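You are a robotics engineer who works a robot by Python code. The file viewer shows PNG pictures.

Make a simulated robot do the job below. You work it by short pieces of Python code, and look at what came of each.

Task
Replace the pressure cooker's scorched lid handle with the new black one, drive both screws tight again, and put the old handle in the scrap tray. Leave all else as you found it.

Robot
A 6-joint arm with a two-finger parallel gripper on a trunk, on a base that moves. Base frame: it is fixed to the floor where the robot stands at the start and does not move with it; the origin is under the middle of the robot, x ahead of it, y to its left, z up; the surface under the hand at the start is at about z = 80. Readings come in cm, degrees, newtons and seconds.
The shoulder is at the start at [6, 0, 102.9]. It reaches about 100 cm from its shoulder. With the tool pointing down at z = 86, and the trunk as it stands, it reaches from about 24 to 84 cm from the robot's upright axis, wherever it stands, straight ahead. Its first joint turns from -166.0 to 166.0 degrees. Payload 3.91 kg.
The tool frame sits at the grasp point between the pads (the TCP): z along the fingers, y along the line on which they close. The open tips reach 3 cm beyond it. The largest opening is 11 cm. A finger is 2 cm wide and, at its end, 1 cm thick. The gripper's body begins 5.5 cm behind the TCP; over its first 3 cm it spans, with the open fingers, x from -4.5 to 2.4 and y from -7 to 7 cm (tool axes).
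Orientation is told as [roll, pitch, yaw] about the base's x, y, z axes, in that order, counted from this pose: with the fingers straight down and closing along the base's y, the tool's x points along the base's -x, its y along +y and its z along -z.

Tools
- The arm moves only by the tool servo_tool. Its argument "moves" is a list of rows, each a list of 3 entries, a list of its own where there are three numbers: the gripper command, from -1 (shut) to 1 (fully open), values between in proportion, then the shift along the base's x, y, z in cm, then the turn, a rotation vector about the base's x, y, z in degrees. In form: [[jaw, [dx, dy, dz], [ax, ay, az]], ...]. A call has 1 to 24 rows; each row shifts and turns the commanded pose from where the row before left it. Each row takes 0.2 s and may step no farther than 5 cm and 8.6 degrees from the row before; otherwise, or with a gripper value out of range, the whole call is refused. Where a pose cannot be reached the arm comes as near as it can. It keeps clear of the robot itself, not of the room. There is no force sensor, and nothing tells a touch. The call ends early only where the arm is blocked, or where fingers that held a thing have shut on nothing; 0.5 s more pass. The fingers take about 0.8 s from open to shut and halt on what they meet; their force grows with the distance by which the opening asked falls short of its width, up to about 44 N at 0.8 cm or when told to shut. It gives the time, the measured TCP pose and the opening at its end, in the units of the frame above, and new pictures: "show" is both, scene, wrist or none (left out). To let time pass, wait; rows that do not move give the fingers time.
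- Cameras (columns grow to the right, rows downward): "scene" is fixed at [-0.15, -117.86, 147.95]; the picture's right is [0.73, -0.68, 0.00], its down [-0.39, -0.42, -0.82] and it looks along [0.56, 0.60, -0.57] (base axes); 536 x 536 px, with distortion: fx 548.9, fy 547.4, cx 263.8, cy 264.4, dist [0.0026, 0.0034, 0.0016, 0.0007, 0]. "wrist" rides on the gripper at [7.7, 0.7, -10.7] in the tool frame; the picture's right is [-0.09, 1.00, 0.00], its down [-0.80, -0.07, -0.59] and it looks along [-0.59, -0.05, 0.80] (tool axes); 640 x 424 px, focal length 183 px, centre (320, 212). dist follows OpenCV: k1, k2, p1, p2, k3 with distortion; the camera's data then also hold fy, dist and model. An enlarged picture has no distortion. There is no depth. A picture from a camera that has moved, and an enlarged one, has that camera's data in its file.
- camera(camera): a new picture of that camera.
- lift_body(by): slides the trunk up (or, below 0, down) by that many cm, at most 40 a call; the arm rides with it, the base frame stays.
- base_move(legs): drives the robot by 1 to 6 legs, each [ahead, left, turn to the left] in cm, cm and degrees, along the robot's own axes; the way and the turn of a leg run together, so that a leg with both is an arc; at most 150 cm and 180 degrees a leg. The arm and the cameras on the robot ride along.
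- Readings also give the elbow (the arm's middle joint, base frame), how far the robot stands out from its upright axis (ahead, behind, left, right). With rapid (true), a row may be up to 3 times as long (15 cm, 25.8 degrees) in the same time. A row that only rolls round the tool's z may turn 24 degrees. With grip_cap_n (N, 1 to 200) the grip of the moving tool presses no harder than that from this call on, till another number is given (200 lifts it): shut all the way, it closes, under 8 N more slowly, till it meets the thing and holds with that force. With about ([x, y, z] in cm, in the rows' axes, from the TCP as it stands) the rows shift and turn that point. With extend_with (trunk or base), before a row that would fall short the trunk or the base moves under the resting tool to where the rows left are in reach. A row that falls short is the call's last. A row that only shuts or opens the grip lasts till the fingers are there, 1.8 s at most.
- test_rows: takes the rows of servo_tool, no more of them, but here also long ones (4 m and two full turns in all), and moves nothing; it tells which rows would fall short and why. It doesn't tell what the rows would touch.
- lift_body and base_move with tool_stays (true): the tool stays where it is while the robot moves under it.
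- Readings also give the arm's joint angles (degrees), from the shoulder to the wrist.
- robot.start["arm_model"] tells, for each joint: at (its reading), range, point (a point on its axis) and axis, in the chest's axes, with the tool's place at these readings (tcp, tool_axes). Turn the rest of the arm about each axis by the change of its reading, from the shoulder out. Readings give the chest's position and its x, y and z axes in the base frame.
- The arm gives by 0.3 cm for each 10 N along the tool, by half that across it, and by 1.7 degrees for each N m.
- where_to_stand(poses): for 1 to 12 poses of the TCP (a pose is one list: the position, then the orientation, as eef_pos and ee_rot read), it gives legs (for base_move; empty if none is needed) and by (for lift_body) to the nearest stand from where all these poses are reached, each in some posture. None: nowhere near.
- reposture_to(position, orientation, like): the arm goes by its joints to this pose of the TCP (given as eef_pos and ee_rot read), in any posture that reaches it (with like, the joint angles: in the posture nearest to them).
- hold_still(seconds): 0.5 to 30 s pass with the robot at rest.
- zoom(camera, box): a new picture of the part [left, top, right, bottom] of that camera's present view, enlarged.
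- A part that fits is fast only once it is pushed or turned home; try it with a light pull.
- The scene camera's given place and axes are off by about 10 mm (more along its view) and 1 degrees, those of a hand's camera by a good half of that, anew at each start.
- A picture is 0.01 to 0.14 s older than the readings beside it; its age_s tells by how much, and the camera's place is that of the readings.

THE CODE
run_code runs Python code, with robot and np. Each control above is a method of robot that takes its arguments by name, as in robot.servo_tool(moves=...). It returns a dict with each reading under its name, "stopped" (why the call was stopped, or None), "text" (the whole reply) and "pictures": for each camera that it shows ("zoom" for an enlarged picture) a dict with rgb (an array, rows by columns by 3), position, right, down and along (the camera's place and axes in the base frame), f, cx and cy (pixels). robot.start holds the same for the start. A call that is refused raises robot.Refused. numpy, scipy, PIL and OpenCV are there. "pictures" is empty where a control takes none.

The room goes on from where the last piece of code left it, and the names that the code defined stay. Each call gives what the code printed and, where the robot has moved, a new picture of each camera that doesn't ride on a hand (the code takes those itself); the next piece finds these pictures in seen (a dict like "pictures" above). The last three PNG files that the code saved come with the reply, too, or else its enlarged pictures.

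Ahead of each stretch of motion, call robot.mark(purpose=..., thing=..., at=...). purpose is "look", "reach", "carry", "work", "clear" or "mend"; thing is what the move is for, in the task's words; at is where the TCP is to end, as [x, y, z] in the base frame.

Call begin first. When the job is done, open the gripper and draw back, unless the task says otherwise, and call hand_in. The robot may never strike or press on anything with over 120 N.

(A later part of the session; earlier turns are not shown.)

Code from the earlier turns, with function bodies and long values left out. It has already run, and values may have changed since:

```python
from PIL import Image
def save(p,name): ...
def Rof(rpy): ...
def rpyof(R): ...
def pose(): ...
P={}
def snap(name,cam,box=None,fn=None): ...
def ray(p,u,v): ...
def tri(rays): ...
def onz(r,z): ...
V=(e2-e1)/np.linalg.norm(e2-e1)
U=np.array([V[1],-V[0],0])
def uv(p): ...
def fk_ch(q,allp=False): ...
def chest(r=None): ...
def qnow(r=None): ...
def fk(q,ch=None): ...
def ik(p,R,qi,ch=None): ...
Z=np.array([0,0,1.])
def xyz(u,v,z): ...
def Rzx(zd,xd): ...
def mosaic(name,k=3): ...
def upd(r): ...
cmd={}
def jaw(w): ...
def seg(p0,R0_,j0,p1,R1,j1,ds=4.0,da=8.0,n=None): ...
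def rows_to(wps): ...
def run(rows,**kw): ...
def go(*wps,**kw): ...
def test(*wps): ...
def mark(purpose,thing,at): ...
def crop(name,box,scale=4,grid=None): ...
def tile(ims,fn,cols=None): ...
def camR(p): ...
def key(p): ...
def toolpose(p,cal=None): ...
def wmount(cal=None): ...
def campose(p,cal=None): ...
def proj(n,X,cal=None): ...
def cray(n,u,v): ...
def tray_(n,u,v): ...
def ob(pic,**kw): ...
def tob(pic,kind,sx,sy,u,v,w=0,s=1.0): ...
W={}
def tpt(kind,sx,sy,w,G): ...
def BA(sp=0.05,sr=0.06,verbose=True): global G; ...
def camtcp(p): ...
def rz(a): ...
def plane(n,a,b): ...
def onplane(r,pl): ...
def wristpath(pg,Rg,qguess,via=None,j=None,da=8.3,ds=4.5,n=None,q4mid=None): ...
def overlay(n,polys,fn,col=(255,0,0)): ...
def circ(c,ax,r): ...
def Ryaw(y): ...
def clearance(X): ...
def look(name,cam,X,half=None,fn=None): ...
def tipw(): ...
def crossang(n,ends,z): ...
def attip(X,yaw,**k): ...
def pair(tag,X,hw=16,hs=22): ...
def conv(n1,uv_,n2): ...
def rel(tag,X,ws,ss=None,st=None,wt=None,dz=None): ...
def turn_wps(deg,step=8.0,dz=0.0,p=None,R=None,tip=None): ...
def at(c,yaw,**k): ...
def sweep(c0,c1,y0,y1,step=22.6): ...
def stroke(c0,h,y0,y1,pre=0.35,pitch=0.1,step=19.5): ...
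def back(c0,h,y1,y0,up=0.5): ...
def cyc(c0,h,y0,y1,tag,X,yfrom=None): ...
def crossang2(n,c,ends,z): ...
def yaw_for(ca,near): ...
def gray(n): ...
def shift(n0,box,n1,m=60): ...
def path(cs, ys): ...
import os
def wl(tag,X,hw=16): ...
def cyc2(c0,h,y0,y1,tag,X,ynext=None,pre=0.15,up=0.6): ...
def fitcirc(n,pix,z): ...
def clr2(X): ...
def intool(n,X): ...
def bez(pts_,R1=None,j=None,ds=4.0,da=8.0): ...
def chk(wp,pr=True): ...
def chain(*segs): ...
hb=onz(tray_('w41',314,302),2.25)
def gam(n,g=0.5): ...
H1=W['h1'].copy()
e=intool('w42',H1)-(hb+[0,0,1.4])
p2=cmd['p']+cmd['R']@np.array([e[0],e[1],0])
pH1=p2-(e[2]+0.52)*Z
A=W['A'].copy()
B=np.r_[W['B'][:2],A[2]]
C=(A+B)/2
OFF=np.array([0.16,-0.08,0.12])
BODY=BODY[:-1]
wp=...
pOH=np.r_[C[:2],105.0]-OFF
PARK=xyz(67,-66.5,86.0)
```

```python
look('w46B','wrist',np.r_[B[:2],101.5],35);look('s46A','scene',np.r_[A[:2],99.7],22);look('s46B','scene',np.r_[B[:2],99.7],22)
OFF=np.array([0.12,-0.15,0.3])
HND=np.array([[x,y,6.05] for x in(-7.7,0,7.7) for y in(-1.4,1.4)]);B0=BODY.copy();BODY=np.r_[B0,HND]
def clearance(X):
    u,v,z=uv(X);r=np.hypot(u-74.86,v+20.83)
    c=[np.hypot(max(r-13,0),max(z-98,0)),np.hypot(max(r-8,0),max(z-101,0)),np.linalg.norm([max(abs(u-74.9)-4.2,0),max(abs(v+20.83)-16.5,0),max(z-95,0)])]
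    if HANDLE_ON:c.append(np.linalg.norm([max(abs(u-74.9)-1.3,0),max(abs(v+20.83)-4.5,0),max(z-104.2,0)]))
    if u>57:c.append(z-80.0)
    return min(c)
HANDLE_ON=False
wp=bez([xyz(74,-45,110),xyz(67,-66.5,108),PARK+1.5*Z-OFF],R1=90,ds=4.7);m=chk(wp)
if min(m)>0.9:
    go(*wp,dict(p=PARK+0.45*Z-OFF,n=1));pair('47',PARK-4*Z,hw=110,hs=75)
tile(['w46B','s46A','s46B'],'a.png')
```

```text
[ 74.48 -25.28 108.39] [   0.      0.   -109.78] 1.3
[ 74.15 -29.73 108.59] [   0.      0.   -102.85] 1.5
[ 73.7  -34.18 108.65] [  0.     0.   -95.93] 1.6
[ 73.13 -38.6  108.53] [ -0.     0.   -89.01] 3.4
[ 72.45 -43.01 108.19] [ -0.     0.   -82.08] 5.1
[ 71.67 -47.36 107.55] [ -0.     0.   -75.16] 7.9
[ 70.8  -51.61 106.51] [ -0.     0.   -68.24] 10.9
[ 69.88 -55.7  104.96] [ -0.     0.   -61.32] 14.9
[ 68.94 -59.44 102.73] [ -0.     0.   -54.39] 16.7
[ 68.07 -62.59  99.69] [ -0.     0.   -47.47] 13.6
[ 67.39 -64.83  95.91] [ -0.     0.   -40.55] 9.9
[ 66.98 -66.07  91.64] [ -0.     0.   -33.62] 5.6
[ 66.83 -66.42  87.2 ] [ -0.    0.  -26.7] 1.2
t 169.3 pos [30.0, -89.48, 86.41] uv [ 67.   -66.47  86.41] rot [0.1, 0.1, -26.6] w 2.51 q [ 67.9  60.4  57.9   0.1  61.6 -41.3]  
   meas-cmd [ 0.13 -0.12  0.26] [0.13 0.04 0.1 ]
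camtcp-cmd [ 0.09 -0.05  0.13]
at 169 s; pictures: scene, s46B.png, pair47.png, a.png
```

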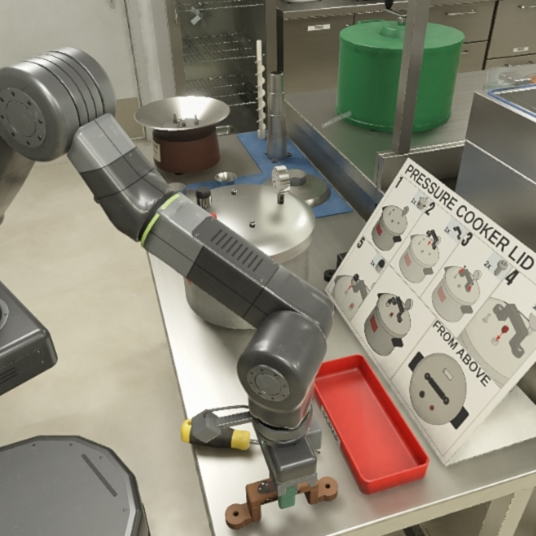

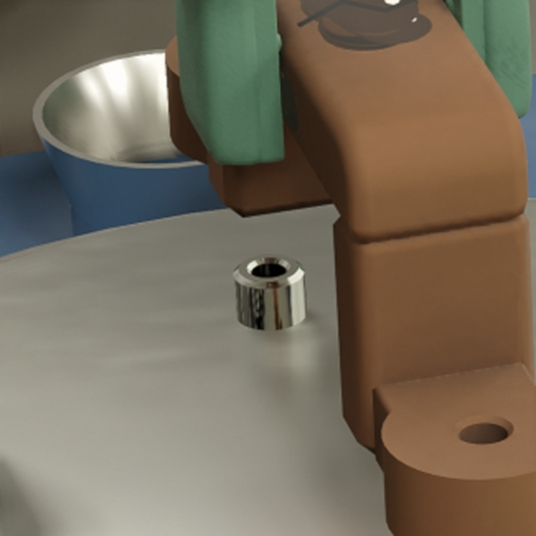

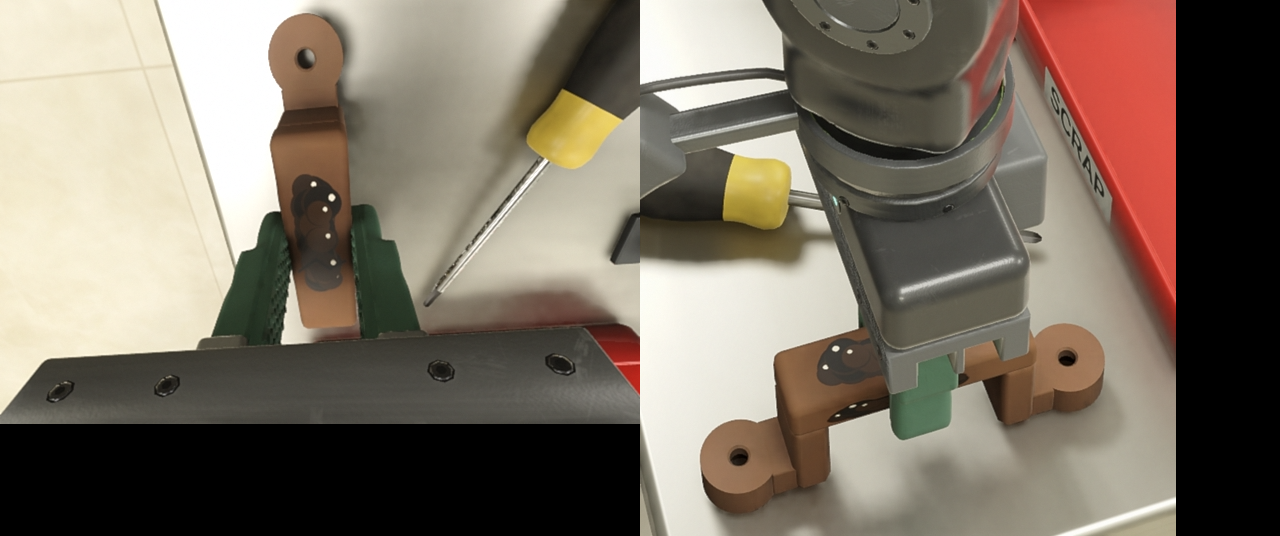

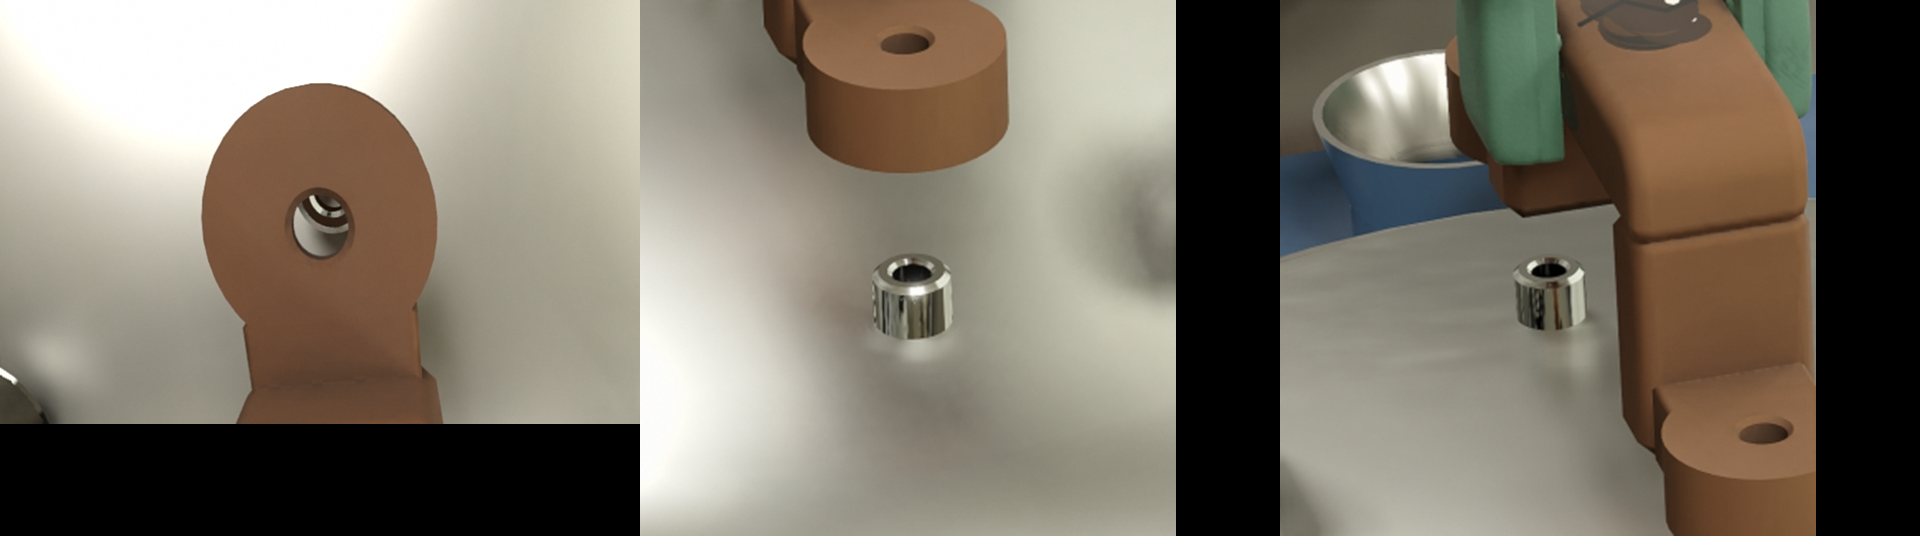

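```python
t=tri([cray('w47',306,57),cray('s47',99,457)]);print(uv(t[0]),t[1],intool('w47',t[0]))
dz=float(np.clip(t[0][2]-81.2,0.1,0.6));print(dz)
pPK=cmd['p']-dz*Z
go(dict(p=pPK,n=1))
mark('clear','old handle',pPK+4*Z)
go(dict(j=jaw(4.6)),dict(p=pPK+4*Z,n=1))
pair('48',PARK-4*Z,hw=110,hs=75)
nh=W['nh'];nh2=onz(cray('w20n',466,148),nh[2]);print('new holes',uv(nh),uv(onz(cray('w20n',93,240),nh[2])),uv(nh2))
for a,b in(((463,147),(497,204)),((455,222),(462,290))):
    t=tri([cray('w20n',*a),cray('w38n',*b)]);print('bar corner',uv(t[0]),t[1])
print([uv(onz(cray('w20n',*a),84.7)) for a in((183,217),(184,288),(463,147),(455,222))])
t=tri([cray('m20',1601,537),cray('s0',408,157.5)]);print('sheet top left',uv(t[0]),t[1]);ST=t[0]
print('sheet bottom left',uv(onz(cray('s0_new',149,420),80.5)),uv(onz(cray('m22',1107,30),80.1)),'base back',uv(onz(cray('w20n',541,229),80.2)))
t=tri([cray('m20',1648,353),cray('m38',1890,558)]);print('steel box corner',uv(t[0]),t[1])
print('table back',uv(onz(cray('m20',1447,5),80)),uv(onz(cray('m20',1368,391),80)))
c,r=fitcirc('m22',[(1100,65),(831,350),(1322,290),(1240,512),(900,172)],96.3);print('lid',uv(c),r)
print(uv(chest()[0]))
```

```text
[ 60.7  -66.45  81.33] [0.01, 0.01] [6.29 0.02 5.1 ]
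0.1256115628061849
t 169.7 pos [29.86, -89.45, 86.25] uv [ 66.86 -66.5   86.25] rot [0.2, 0.1, -26.6] w 2.51 q [ 67.9  60.5  58.    0.1  61.5 -41.2]  
   meas-cmd [-0.01 -0.09  0.23] [ 0.22 -0.    0.1 ]
t 171.2 pos [29.93, -89.45, 90.26] uv [ 66.92 -66.47  90.26] rot [0.2, 0.2, -26.6] w 4.61 q [ 67.9  57.5  56.8   0.1  65.8 -41.1]  
   meas-cmd [ 0.06 -0.09  0.24] [0.27 0.09 0.1 ]
camtcp-cmd [ 0.25 -0.    0.07]
new holes [ 92.31 -21.89  81.2 ] [ 92.34 -22.01  81.2 ] [104.92 -21.83  81.2 ]
bar corner [102.64 -20.59  85.08] [0.03, 0.03]
bar corner [102.87 -22.93  84.92] [0.07, 0.07]
[array([ 94.15, -20.88,  84.7 ]), array([ 94.28, -23.23,  84.7 ]), array([102.84, -20.73,  84.7 ]), array([102.96, -23.07,  84.7 ])]
sheet top left [104.42 -25.55 106.49] [0.01, 0.01]
sheet bottom left [ 89.43 -25.81  80.5 ] [ 91.93 -25.68  80.1 ] base back [108.62 -25.59  80.2 ]
steel box corner [117.35 -22.54  92.65] [0.01, 0.01]
table back [108.88  -2.62  80.  ] [108.67 -25.63  80.  ]
lid [ 74.59 -20.91  96.3 ] 13.36177302188482
[ 17.46 -22.15 102.92]
at 171 s; pictures: scene, pair48.png
```

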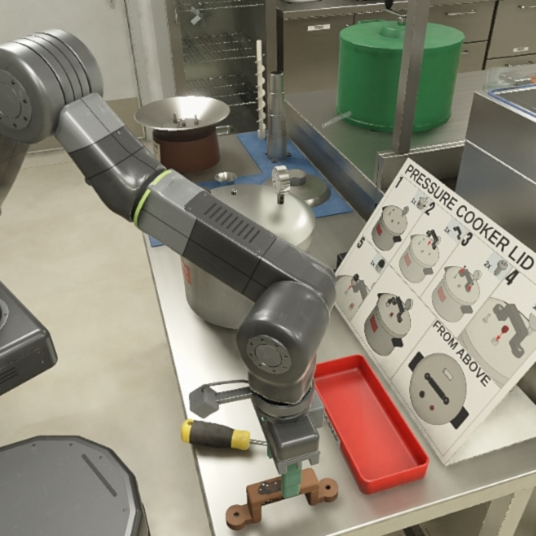

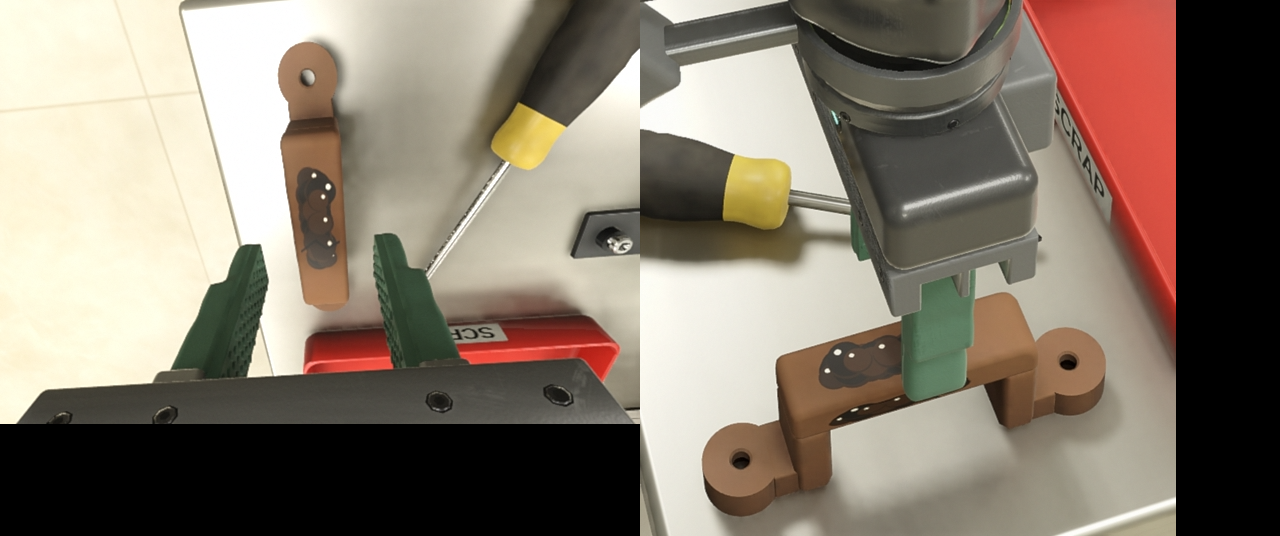

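```python
ob('w48',PK1=(307,76,1.5));ob('s48',PK1=(101,460,1.5))
def boxpts(x,y,z,st=1.0):
    g=np.meshgrid(*[np.linspace(a,b,max(2,int((b-a)/st)+1)) for a,b in(x,y,z)]);return np.stack([a.ravel() for a in g],1)
def cylpts(r,z0,z1):
    t=np.linspace(0,2*np.pi,16,endpoint=False);return np.array([[r*np.cos(a),r*np.sin(a),z] for a in t for z in np.linspace(z0,z1,max(2,int(abs(z1-z0)/1.5)))])
def toolcloud(w): return np.r_[boxpts((-2.4,2.4),(-max(5.8,w/2+1.6),max(5.8,w/2+1.6)),(-10.5,-5.5)),boxpts((-4.6,-2.4),(-1.7,1.7),(-10.5,-5.5)),boxpts((-1.2,1.2),(w/2,w/2+1.7),(-5.5,0.7)),boxpts((-1.2,1.2),(-w/2-1.7,-w/2),(-5.5,0.7)),boxpts((-1,1),(w/2,w/2+1.1),(0.7,3)),boxpts((-1,1),(-w/2-1.1,-w/2),(0.7,3)),boxpts((6.5,11),(-1,2.5),(-14,-9.5)),cylpts(4.2,-20,-10.5)]
def obst(X):
    u,v,z=X@U,X@V,X[:,2];r=np.hypot(u-74.86,v+20.83);mx=lambda a:np.maximum(a,0);o={}
    o['pot']=np.minimum.reduce([np.hypot(mx(r-12.5),mx(z-97)),np.hypot(mx(r-13.4),mx(abs(z-96.2)-1.4)),np.hypot(mx(r-10),mx(z-99.3)),np.sqrt(mx(abs(u-74.9)-4.2)**2+mx(abs(v+20.83)-16.5)**2+mx(abs(z-93.3)-1.3)**2)])
    o['gauge']=np.hypot(mx(abs(u-82.1)-1.1),mx(np.hypot(v+20.84,mx(z-103.7))-2.2))
    o['valves']=np.minimum(np.hypot(mx(np.hypot(u-68.42,v+17.62)-1.4),mx(z-102.6)),np.hypot(mx(np.hypot(u-68.45,v+24.4)-0.9),mx(z-101)))
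    s=0.5*(u-89.4)+0.866*(z-80.5);d=-0.866*(u-89.4)+0.5*(z-80.5)
    o['sheet']=np.sqrt(mx(abs(s-15)-15.2)**2+mx(abs(d+0.3)-0.5)**2+mx(abs(v+47)-21.5)**2)
    o['table']=np.sqrt(mx(57.6-u)**2+mx(z-80)**2)
    if HANDLE_ON:o['handle']=np.sqrt(mx(abs(u-74.86)-1.25)**2+mx(abs(v+20.83)-4.4)**2+mx(z-103.95)**2)
    return {k:float(a.min()) for k,a in o.items()}
def chk2(wp,w=11,held=None):
    q=qnow();c,Rc=chest()
    for x in wp:
        q,e=ik(x['p'],x['R'],q);_,_,L=fk_ch(q,True);L=[c+Rc@l for l in L]
        T=obst(x['p']+toolcloud(w)@x['R'].T);kt=min(T,key=T.get)
        F=obst(np.linspace(L[3],L[4],30));kf=min(F,key=F.get);s=''
        if held is not None:H=obst(x['p']+held@x['R'].T);kh=min(H,key=H.get);s='held %s %.1f'%(kh,H[kh])
        print(uv(x['p']),np.round(q),'err %.2f'%e if e>0.01 else '','tool %s %.1f'%(kt,T[kt]),'arm %s %.1f'%(kf,F[kf]-3.8),s)
HANDLE_ON=False
NC=xyz(98.6,-21.87,83.5);ztl=-np.sin(np.radians(30))*V-np.cos(np.radians(30))*Z
RN=Rzx(ztl,V);pN=NC-1.7*ztl
OFF=np.array([0.15,-0.02,0.15])
wp=bez([xyz(68,-66,115),xyz(76,-36,121),xyz(100,-14,121),pN+5.5*Z+1.0*V-OFF],R1=RN,ds=4.8,j=1.0)
chk2(wp+[dict(p=pN,R=RN)]);test(*wp,dict(p=pN-OFF))
```

```text
[ 67.15 -65.94  94.6 ] [ 67.  53.  57.  -0.  67. -36.]  tool table 11.4 arm pot 28.4 
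[ 67.74 -64.61  98.97] [ 66.  49.  58.  -1.  69. -30.]  tool table 15.7 arm pot 30.0 
[ 68.64 -62.45 102.94] [ 64.  45.  59.  -1.  71. -22.]  tool pot 19.3 arm pot 31.3 
[ 69.85 -59.62 106.37] [ 61.  42.  60.  -3.  72. -14.]  tool pot 18.0 arm pot 32.2 
[ 71.34 -56.31 109.22] [57. 39. 60. -4. 73. -6.]  tool pot 17.0 arm valves 32.7 
[ 73.07 -52.7  111.51] [52. 36. 61. -6. 74.  4.]  tool pot 16.3 arm valves 32.5 
[ 75.01 -48.91 113.28] [47. 35. 61. -8. 75. 13.]  tool pot 15.2 arm valves 32.0 
[ 77.15 -45.03 114.57] [ 43.  35.  60. -11.  76.  23.]  tool pot 14.7 arm gauge 31.0 
[ 79.45 -41.11 115.39] [ 38.  36.  58. -13.  78.  33.]  tool pot 14.5 arm gauge 29.1 
[ 81.92 -37.23 115.74] [ 33.  37.  55. -15.  80.  42.]  tool gauge 12.8 arm gauge 27.3 
[ 84.51 -33.42 115.57] [ 28.  40.  51. -18.  82.  51.]  tool gauge 11.5 arm gauge 25.7 
[ 87.22 -29.76 114.82] [ 25.  44.  47. -20.  84.  59.]  tool gauge 11.2 arm gauge 24.0 
[ 89.97 -26.36 113.37] [ 21.  49.  41. -22.  87.  67.]  tool sheet 8.6 arm gauge 22.1 
[ 92.64 -23.39 111.08] [ 19.  54.  35. -23.  89.  74.]  tool sheet 5.7 arm gauge 19.8 
[ 95.02 -21.09 107.88] [ 17.  60.  29. -25.  91.  80.]  tool sheet 4.6 arm gauge 17.1 
[ 96.84 -19.69 103.89] [ 16.  66.  25. -26.  91.  87.]  tool pot 4.1 arm gauge 14.1 
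[ 97.98 -19.17  99.46] [ 15.  71.  22. -27.  90.  93.]  tool pot 2.7 arm gauge 11.3 
[ 98.47 -19.37  94.88] [ 15.  75.  22. -28.  89.  99.]  tool pot 3.1 arm gauge 8.7 
[ 98.46 -20.07  90.32] [ 15.  78.  22. -29.  86. 105.]  tool pot 3.1 arm pot 6.3 
[ 98.6  -21.02  84.97] [ 16.  82.  23. -30.  82. 107.]  tool table 1.9 arm pot 2.4 
every row is in reach
at 171 s; pictures: scene
```

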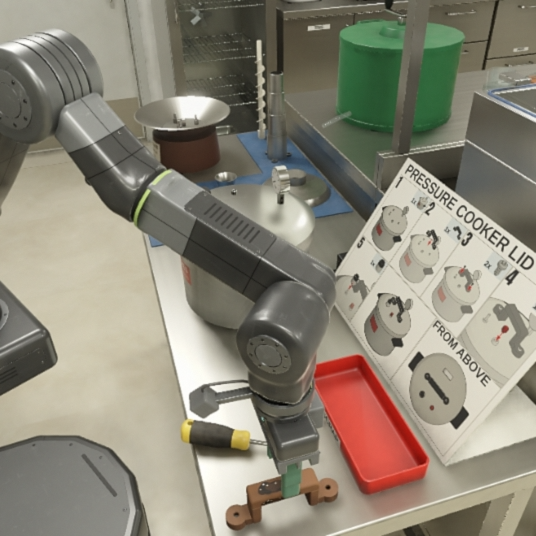

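```python
mark('reach','new handle',pN)
go(*wp)
look('w49','wrist',NC,85);snap('s49','scene',[170,80,420,330])
```

```text
t 175.4 pos [79.15, -62.35, 90.58] uv [ 98.72 -20.15  90.58] rot [0.3, -30.0, -116.9] w 11.01 q [ 15.6  78.3  21.8 -29.6  86.6 105. ]  
   meas-cmd [ 0.2  -0.19  0.26] [-0.12 -0.23 -0.06]
at 175 s; pictures: scene, w49.png, s49.png
```

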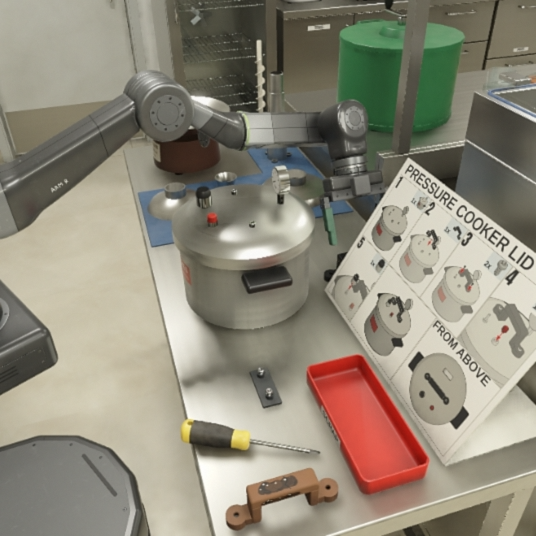

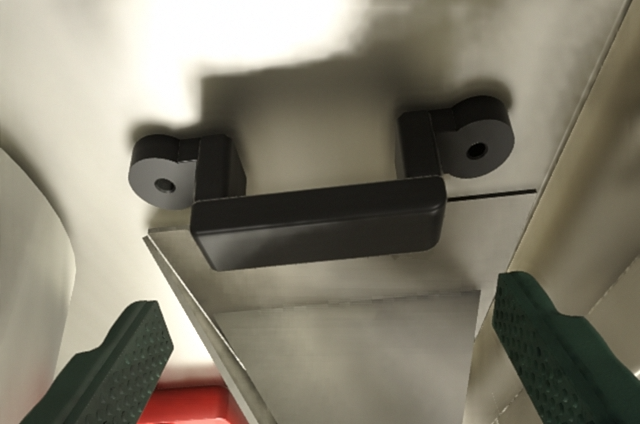

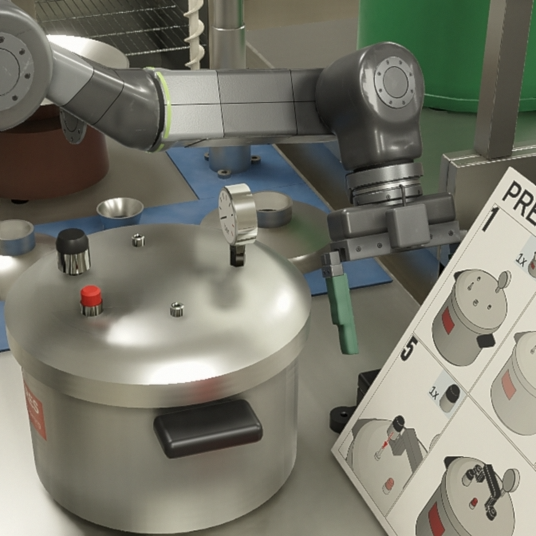

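```python
ob('w49',nh=(165,185,1.5),nh2=(477,151,1.5));ob('w20n',nh2=(466,148,2),nh=(93,240,3))
BA(sp=0.1,sr=0.08,verbose=False)
n1=onz(cray('w49',165,185),81.2);n2=onz(cray('w49',477,151),81.2);print(uv(n1),uv(n2),np.linalg.norm(n2-n1),uv(W['nh']),uv(W['nh2']),uv(W['PK1']))
OFF=toolpose(P['w49'])[0]-cmd['p'];print(OFF)
NC=np.r_[((n1+n2)/2)[:2],83.5];ang=np.degrees(np.arctan2((n2-n1)@V,(n2-n1)@U));print(ang)
RN2=rz(ang)@RN;pN=NC-1.7*RN2[:,2]
print(obst(np.array([c for c in np.linspace(*[chest()[0]+l for l in fk_ch(ik(pN,RN2,qnow())[0],True)[2][3:5]],30)])))
go(dict(p=pN+2.5*Z-OFF,R=RN2,n=1),dict(p=pN-OFF,n=2))
look('w50','wrist',NC,95);snap('s50','scene',[170,80,420,330])
```

```text
rms 0.4900485544131708 w [-0.02  0.24  0.35 -0.09  0.06 -0.03] +- [0.03 0.02 0.08 0.04 0.06 0.08] 
s [ 1.29 -0.53 -0.09  0.74  1.17 -0.62] +- [0.11 0.12 0.16 0.08 0.07 0.07] 
G [ 2.32  2.53  4.6  -6.46  0.95  0.1   2.96]
big ('w29h', 'red', 452, 360, 1.0) [0.5  2.38]
big ('m1', 'f', -1, -1, 11, 763, 615, 1.5) [0.96 2.55]
[ 92.27 -21.96  81.2 ] [104.95 -21.77  81.2 ] 12.67637931339472 [ 92.3  -21.92  81.24] [104.97 -21.84  81.11] [ 60.69 -66.48  81.17]
[ 0.21 -0.2   0.25]
0.8623876859193931
{'pot': 6.517085835326979, 'gauge': 8.401727311477476, 'valves': 8.745399935997533, 'sheet': 14.822034733848492, 'table': 22.92155078711552}
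t 176.4 pos [78.49, -62.97, 84.93] uv [ 98.41 -21.    84.93] rot [0.1, -30.0, -115.8] w 11.01 q [ 16.2  80.8  25.6 -30.1  80.3 106.7]  
   meas-cmd [ 0.05 -0.11  0.21] [-0.04 -0.08  0.08]
at 176 s; pictures: scene, w50.png, s50.png
```

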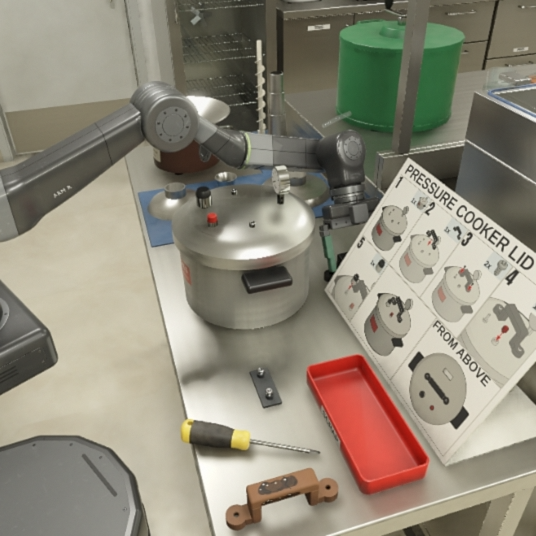

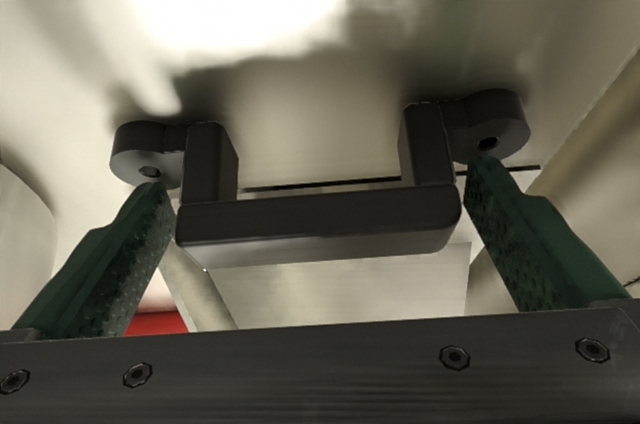

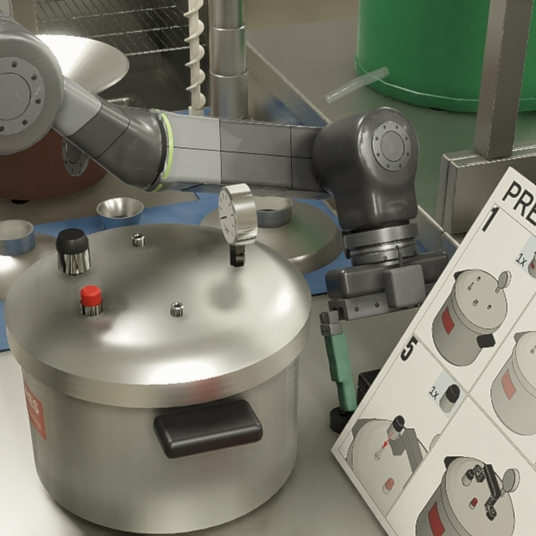

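```python
go(dict(j=-1),grip_cap_n=30)
mark('carry','new handle',np.r_[C[:2],104.0])
go(dict(p=cmd['p']+4*Z+0.3*V,n=2))
look('w51','wrist',NC+4*Z,95);look('s51','scene',n1+5*Z,40)
# handle frame (a along bar, b across, z up; origin between the holes on the feet's top) in the tool frame
Rh=RN2.T@rz(ang)@np.c_[U,V,Z];th_=RN2.T@((n1+n2)/2-pN)
HC=np.r_[boxpts((-7.7,-3),(-1.4,1.4),(-1.2,0)),boxpts((3,7.7),(-1.4,1.4),(-1.2,0)),boxpts((-4.4,4.4),(-1.25,1.25),(2.4,3.7))]
held=th_+HC@Rh.T
A=W['A'].copy();B=np.r_[W['B'][:2],A[2]];C=(A+B)/2;angL=np.degrees(np.arctan2(*(B-A)[1::-1]))-np.degrees(np.arctan2(V[1],V[0]));print(angL,A,B)
RL=rz(90+angL)@RN;pL=np.r_[C[:2],100.25]-RL@th_;print(uv(pL))
OFF=np.array([0.1,-0.05,0.2])
wp=chain(lambda:bez([xyz(98.6,-20,97),xyz(97.8,-20,103)],ds=4.8),lambda:bez([xyz(96.5,-20,116),xyz(88,-20,115),xyz(72,-20.8,117),pL+5.0*Z-OFF],R1=RL,ds=4.8),dict(p=pL+2.0*Z-OFF,n=2))
chk2(wp,w=8.8,held=held);test(*wp)
```

```text
t 178.2 pos [78.48, -63.03, 84.91] uv [ 98.43 -21.06  84.91] rot [0.0, -30.0, -115.7] w 9.19 q [ 16.3  81.   25.2 -30.   80.7 106.4]  
   meas-cmd [ 0.04 -0.17  0.19] [-0.    0.    0.13]
t 179.8 pos [78.58, -62.68, 89.07] uv [ 98.36 -20.7   89.07] rot [-0.1, -30.0, -115.7] w 9.19 q [ 16.   78.2  24.7 -29.7  83.8 104.9]  
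   meas-cmd [ 0.   -0.09  0.35] [0.04 0.08 0.08]
0.1454436982299825 [ 54.72 -57.84 100.65] [ 60.33 -46.63 100.65]
[ 74.01 -20.83 104.02]
[ 98.39 -20.31  93.49] [ 16.  76.  23. -29.  88. 103.]  tool sheet 3.0 arm gauge 7.7 held sheet 2.9
[ 98.24 -20.09  98.25] [ 16.  73.  20. -29.  92. 101.]  tool pot 3.9 arm gauge 10.0 held pot 2.3
[ 97.8 -20.  103. ] [ 15.  71.  17. -30.  97.  98.]  tool sheet 3.2 arm gauge 12.4 held pot 1.9
[ 97.34 -20.   105.79] [ 15.  66.  23. -30.  92.  92.]  tool sheet 3.8 arm gauge 14.9 held pot 3.5
[ 96.41 -20.01 108.46] [ 15.  61.  29. -30.  88.  87.]  tool sheet 4.9 arm gauge 17.6 held sheet 4.6
[ 94.83 -20.03 110.8 ] [ 15.  55.  37. -30.  82.  81.]  tool sheet 6.8 arm gauge 20.1 held gauge 4.4
[ 92.63 -20.06 112.57] [ 15.  49.  46. -29.  77.  76.]  tool gauge 6.5 arm gauge 22.0 held gauge 3.6
[ 90.06 -20.13 113.73] [ 15.  43.  54. -28.  71.  70.]  tool gauge 6.2 arm gauge 23.1 held gauge 3.9
[ 87.32 -20.2  114.41] [ 15.  37.  62. -27.  65.  65.]  tool gauge 6.1 arm gauge 23.5 held gauge 3.9
[ 84.5  -20.3  114.72] [ 15.  32.  70. -26.  60.  58.]  tool gauge 6.4 arm gauge 23.9 held gauge 4.0
[ 81.68 -20.4  114.71] [ 16.  27.  76. -23.  55.  51.]  tool gauge 6.6 arm gauge 24.5 held gauge 4.3
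[ 78.87 -20.52 114.34] [ 16.  23.  83. -21.  50.  43.]  tool gauge 6.4 arm gauge 25.1 held gauge 3.9
[ 76.2  -20.65 113.45] [ 17.  19.  88. -17.  46.  33.]  tool gauge 6.4 arm valves 24.8 held gauge 3.7
[ 74.14 -20.78 111.58] [ 18.  18.  93. -12.  41.  23.]  tool gauge 6.3 arm valves 23.2 held gauge 4.6
[ 73.9  -20.83 108.82] [20. 19. 95. -5. 36. 10.]  tool gauge 5.7 arm valves 20.6 held valves 3.7
[ 73.9  -20.83 105.82] [20. 21. 98. -6. 31. 11.]  tool pot 3.4 arm valves 17.6 held pot 1.6
every row is in reach
at 180 s; pictures: scene, w51.png, s51.png
```

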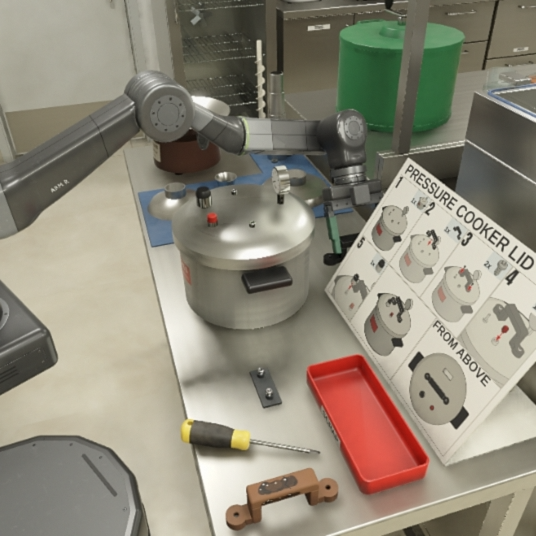

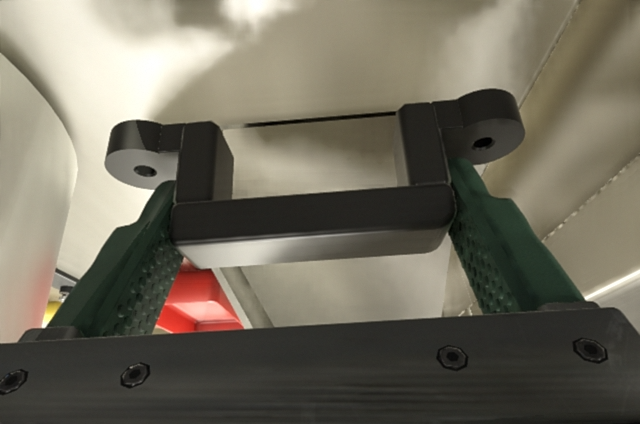

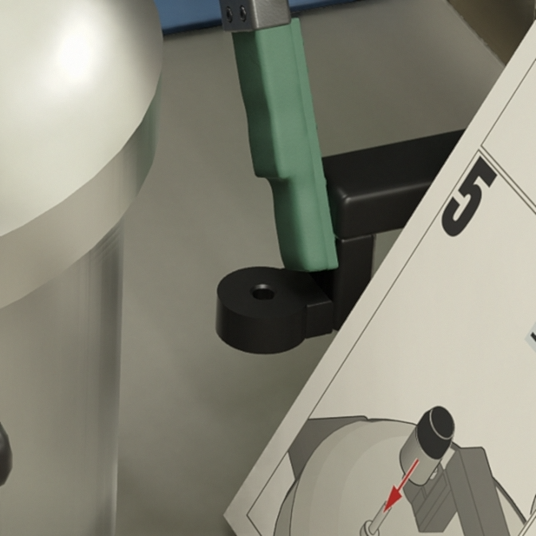

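```python
go(*wp)
look('w52','wrist',np.r_[C[:2],101],95);look('s52','scene',np.r_[C[:2],101.5],45)
wl('52A',np.r_[A[:2],100.8],35);wl('52B',np.r_[B[:2],100.8],35);tile([gam('w52A',0.7),gam('w52B',0.7)],'a.png');print(chest()[0])
```

```text
t 183.7 pos [56.72, -51.94, 106.12] uv [ 74.01 -20.93 106.12] rot [0.0, -29.7, -26.7] w 9.19 q [20.2 21.2 97.  -6.1 32.4 11. ]  
   meas-cmd [ 0.06 -0.14  0.3 ] [ 0.13  0.27 -0.15]
[  5.6  -27.53 102.89]
at 184 s; pictures: scene, w52.png, s52.png, a.png
```

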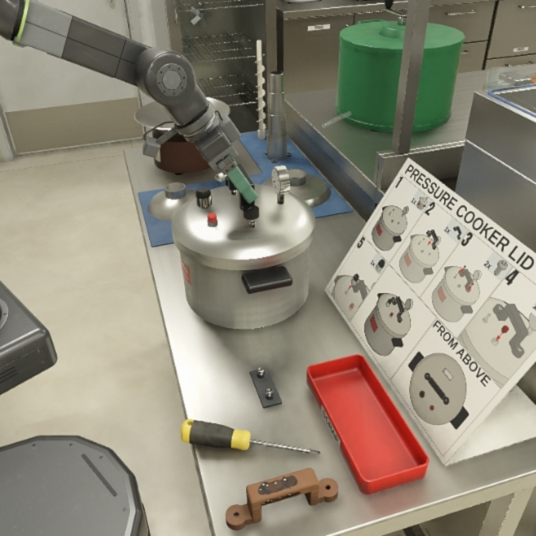

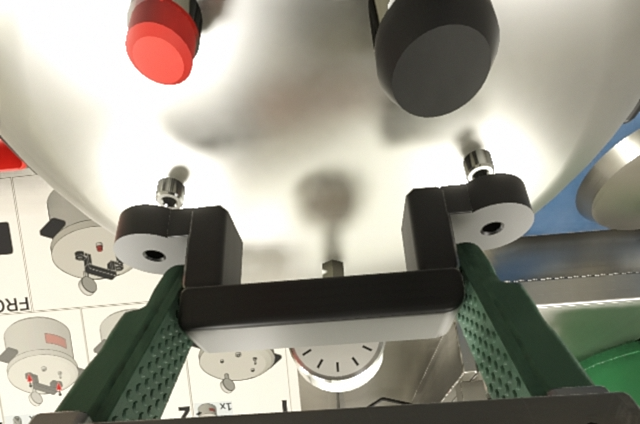

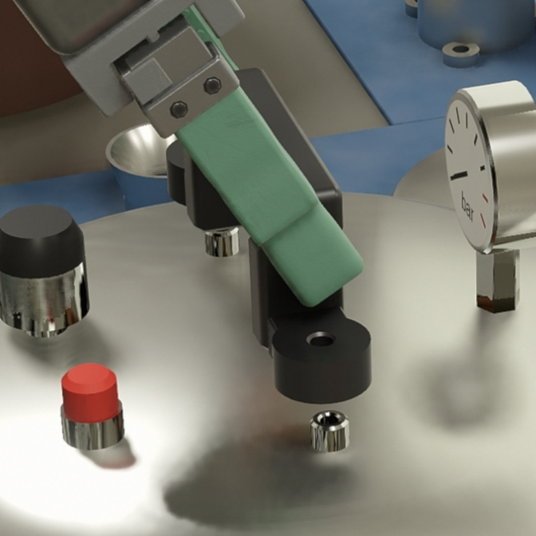

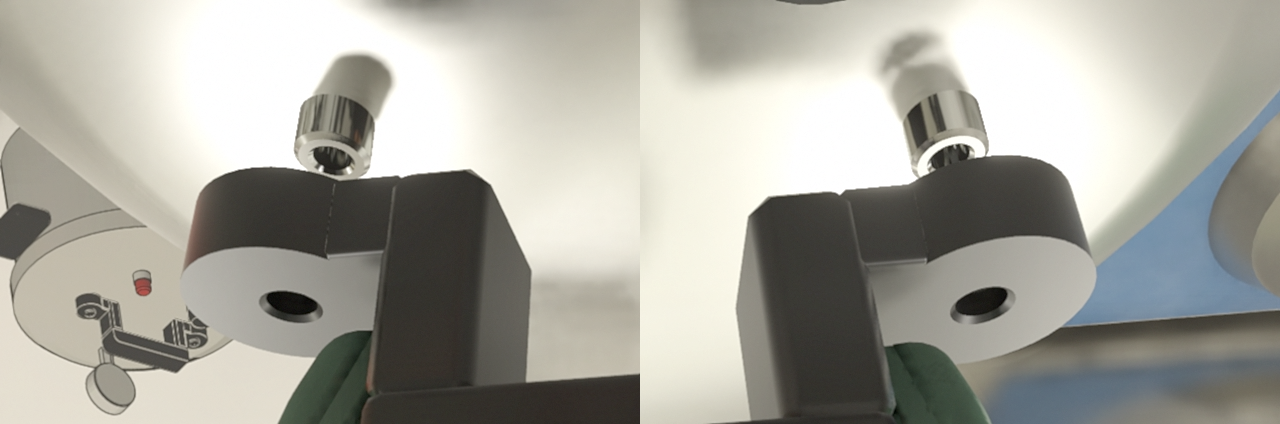

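```python
ob('w52A',stA=(331,160,2),fA=(291,307,1.5));ob('s46A',stA=(271,271,1.5));ob('w52B',stB=(312,158,2));ob('s46B',stB=(269,269,1.5));ob('s52',fA=(320,339,1))
BA(sp=0.1,sr=0.08,verbose=False)
for k in('stA','stB','fA','A','B'):print(k,uv(W[k]))
Ls=np.linalg.norm(W['stB']-W['stA']);o,dv=cray('w52B',342,306)
fa=W['fA'];b=(o-fa)@dv;tt=-b+np.sqrt(b*b-((o-fa)@(o-fa)-Ls**2));fb=o+tt*dv;print(Ls,'fB by length',uv(fb),'by height',uv(onz((o,dv),fa[2])))
ty=toolpose(P['w52'])[1][:,1];print('by tool y',uv(fa+Ls*ty),proj('w52B',fa+Ls*ty))
Rw=toolpose(P['w52'])[1]@Rh;print('handle axes',[uv(Rw[:,i])*57.3 for i in range(3)])
def hmodel(o_,Rw):
    ps=[]
    for s in(-1,1):
        for z in(0,-1.2):ps.append(circ(o_+Rw@np.array([s*Ls/2,0,z]),Rw[:,2],1.4))
        ps.append(o_+np.array([[s*4.55,-1.25,-1.2],[s*4.55,-1.25,3.7],[s*4.55,1.25,3.7],[s*4.55,1.25,-1.2]])@Rw.T)
        ps.append(o_+np.array([[-4.55,s*1.25,3.7],[4.55,s*1.25,3.7]])@Rw.T)
    return ps
ps=hmodel(fa+Ls/2*ty,Rw);overlay('s52',ps,'a.png');overlay('w52',ps,'b.png')
overlay('s0_h',hmodel(np.r_[C[:2],100.25],rz(90+angL)@np.c_[U,V,Z]),'c.png')
```

```text
rms 0.4792672302434325 w [-0.01  0.25  0.34 -0.09  0.06 -0.02] +- [0.03 0.02 0.07 0.04 0.06 0.08] 
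s [ 1.29 -0.54 -0.07  0.74  1.17 -0.62] +- [0.11 0.12 0.16 0.08 0.07 0.07] 
G [ 2.32  2.53  4.6  -6.47  0.95  0.1   2.96]
big ('w29h', 'red', 452, 360, 1.0) [0.49 2.4 ]
big ('m1', 'f', -1, -1, 11, 763, 615, 1.5) [0.99 2.57]
stA [ 74.86 -27.06  99.74]
stB [ 74.9  -14.42  99.7 ]
fA [ 74.66 -27.21 102.49]
A [ 74.88 -27.09 100.66]
B [ 74.85 -14.55 100.71]
12.633978290766384 fB by length [ 74.77 -14.58 102.42] by height [ 74.68 -14.62 102.49]
by tool y [ 74.66 -14.58 102.49] [345.48 304.94]
handle axes [array([ 0.01, 57.3 ,  0.  ]), array([-57.3 ,   0.01,   0.3 ]), array([ 0.3, -0. , 57.3])]
at 184 s; pictures: a.png, b.png, c.png
```

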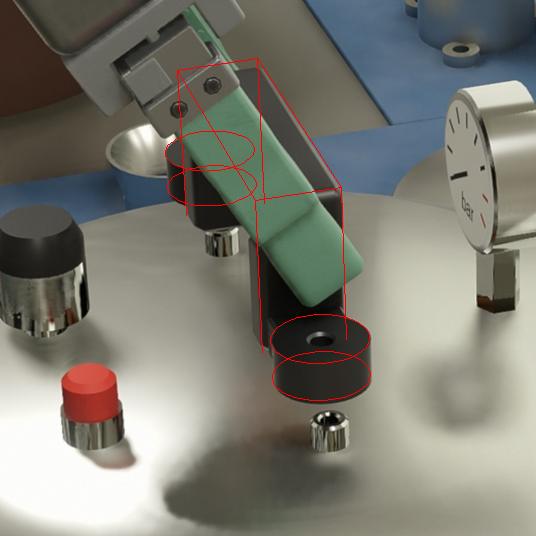

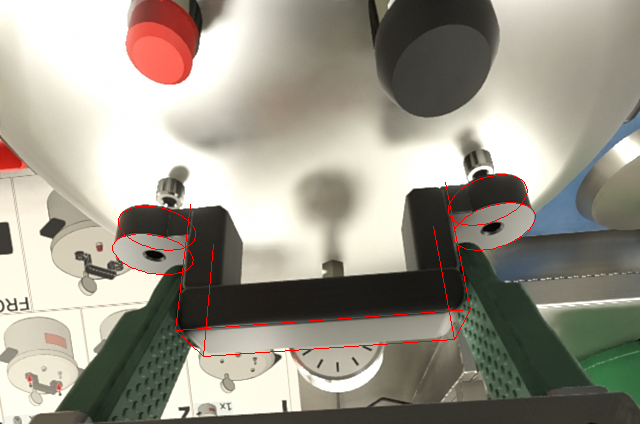

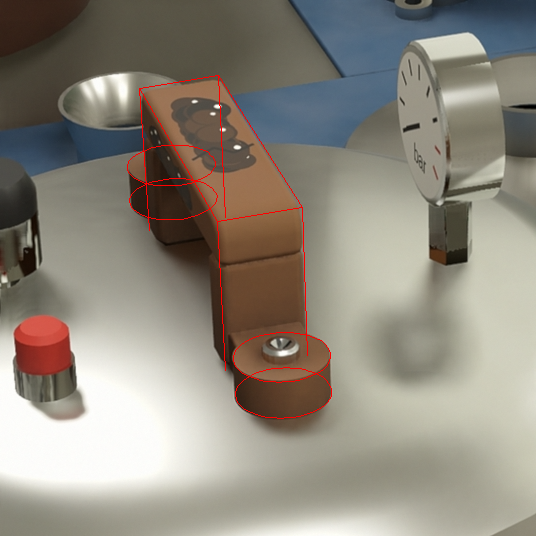

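```python
go(dict(p=cmd['p']+0.17*U+0.13*V-1.35*Z,n=2))
look('s53','scene',np.r_[C[:2],101.5],45)
wl('53A',np.r_[A[:2],100.3],35);wl('53B',np.r_[B[:2],100.3],35);tile([gam('w53A',0.7),gam('w53B',0.7)],'a.png')
```

```text
t 184.4 pos [56.94, -51.95, 104.8] uv [ 74.21 -20.84 104.8 ] rot [-0.1, -29.6, -26.7] w 9.19 q [20.1 22.7 97.8 -6.7 30.1 11.7]  
   meas-cmd [ 0.06 -0.19  0.33] [ 0.1  0.4 -0.2]
at 184 s; pictures: scene, s53.png, a.png
```

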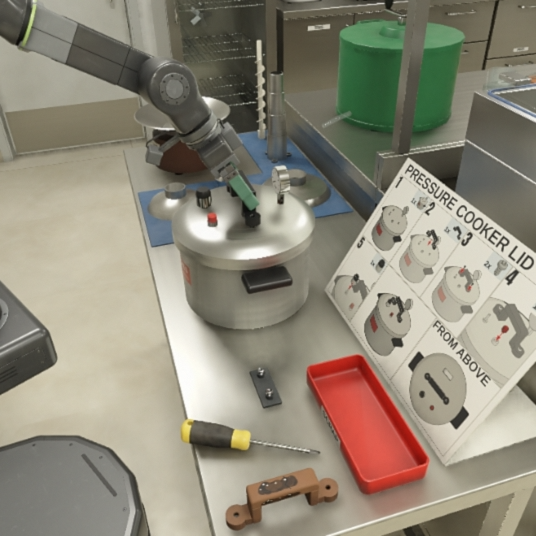

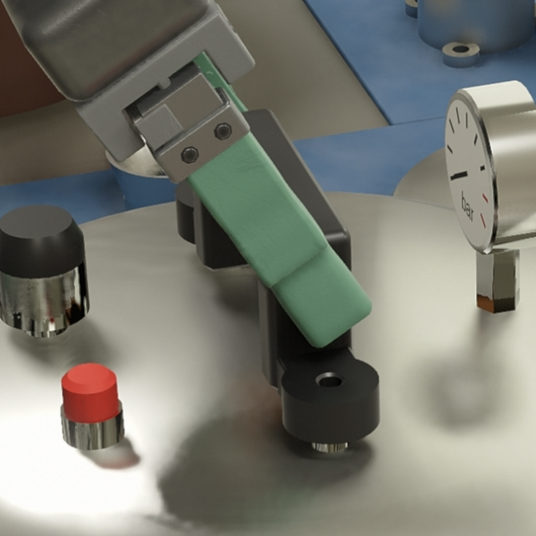

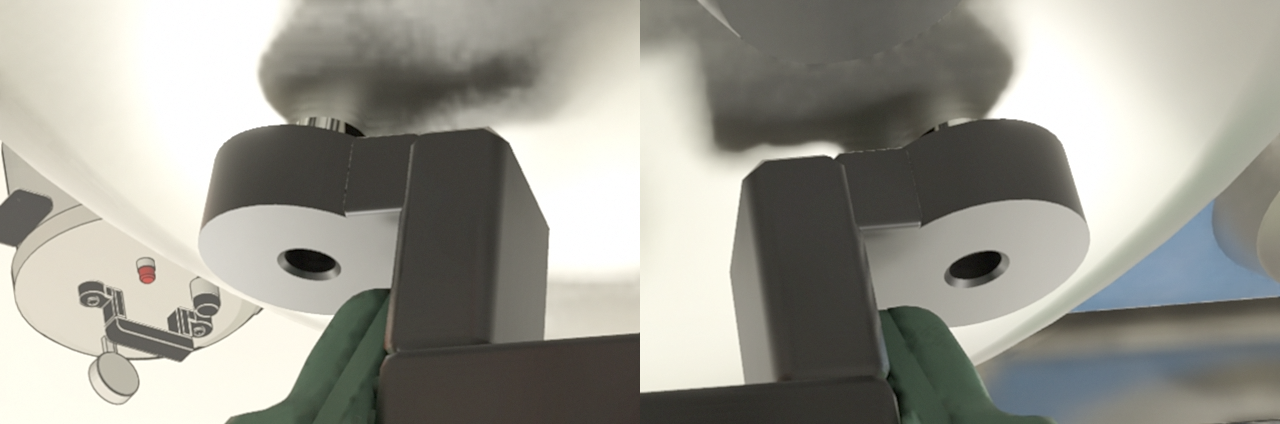

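```python
print(proj('s53',np.r_[W['stA'][:2],101.15]),proj('w53A',np.r_[W['stA'][:2],101.15]),proj('w53B',np.r_[W['stB'][:2],101.1]))
t=tri([cray('s53',329,379),cray('w53A',309,264)]);print(uv(t[0]),t[1],uv(onz(cray('s53',329,379),101.15)))
e=W['stA']-onz(cray('s53',329,379),101.15);e[2]=0;print(e)
if np.linalg.norm(e)<0.15:
    mark('work','new handle',pL)
    pNL=cmd['p']+0.5*e-1.1*Z
    go(dict(p=pNL,n=3))
    look('s54','scene',np.r_[C[:2],101.5],45)
    wl('54A',np.r_[A[:2],100.3],35);wl('54B',np.r_[B[:2],100.3],35);tile([gam('w54A',0.7),gam('w54B',0.7)],'a.png')
    snap('s54h','scene',[205,160,295,250]);tile(['s0_h','s54h'],'b.png')
```

```text
[327.08 376.08] [313.06 259.51] [342.53 263.1 ]
[ 74.91 -27.16 101.14] [0.04, 0.04] [ 74.86 -27.23 101.15]
[0.07 0.16 0.  ]
at 184 s; pictures: none, as the robot has not moved
```

```python
mark('work','new handle',pL)
p1=cmd['p']+0.1*V-0.02*U-0.1*Z;pNL=p1-1.0*Z
go(dict(p=p1,n=1),dict(p=pNL,n=3))
wl('54A',np.r_[A[:2],100.3],35);wl('54B',np.r_[B[:2],100.3],35);tile([gam('w54A',0.7),gam('w54B',0.7)],'a.png')
snap('s54h','scene',[205,160,295,250]);tile(['s0_h','s54h'],'b.png');os.remove('s54h.png')
print(proj('w54A',np.r_[W['stA'][:2],100.25]),proj('w54B',np.r_[W['stB'][:2],100.25]))
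```

```text
t 185.5 pos [56.98, -51.71, 104.01] uv [ 74.14 -20.6  104.01] rot [-0.2, -30.0, -26.8] w 9.19 q [19.8 23.4 98.9 -7.9 28.1 13.2]  
   meas-cmd [ 0.08 -0.04  0.64] [-0.15  0.08 -0.35]
[321.93 207.47] [327.06 208.13]
at 186 s; pictures: scene, a.png, b.png
```

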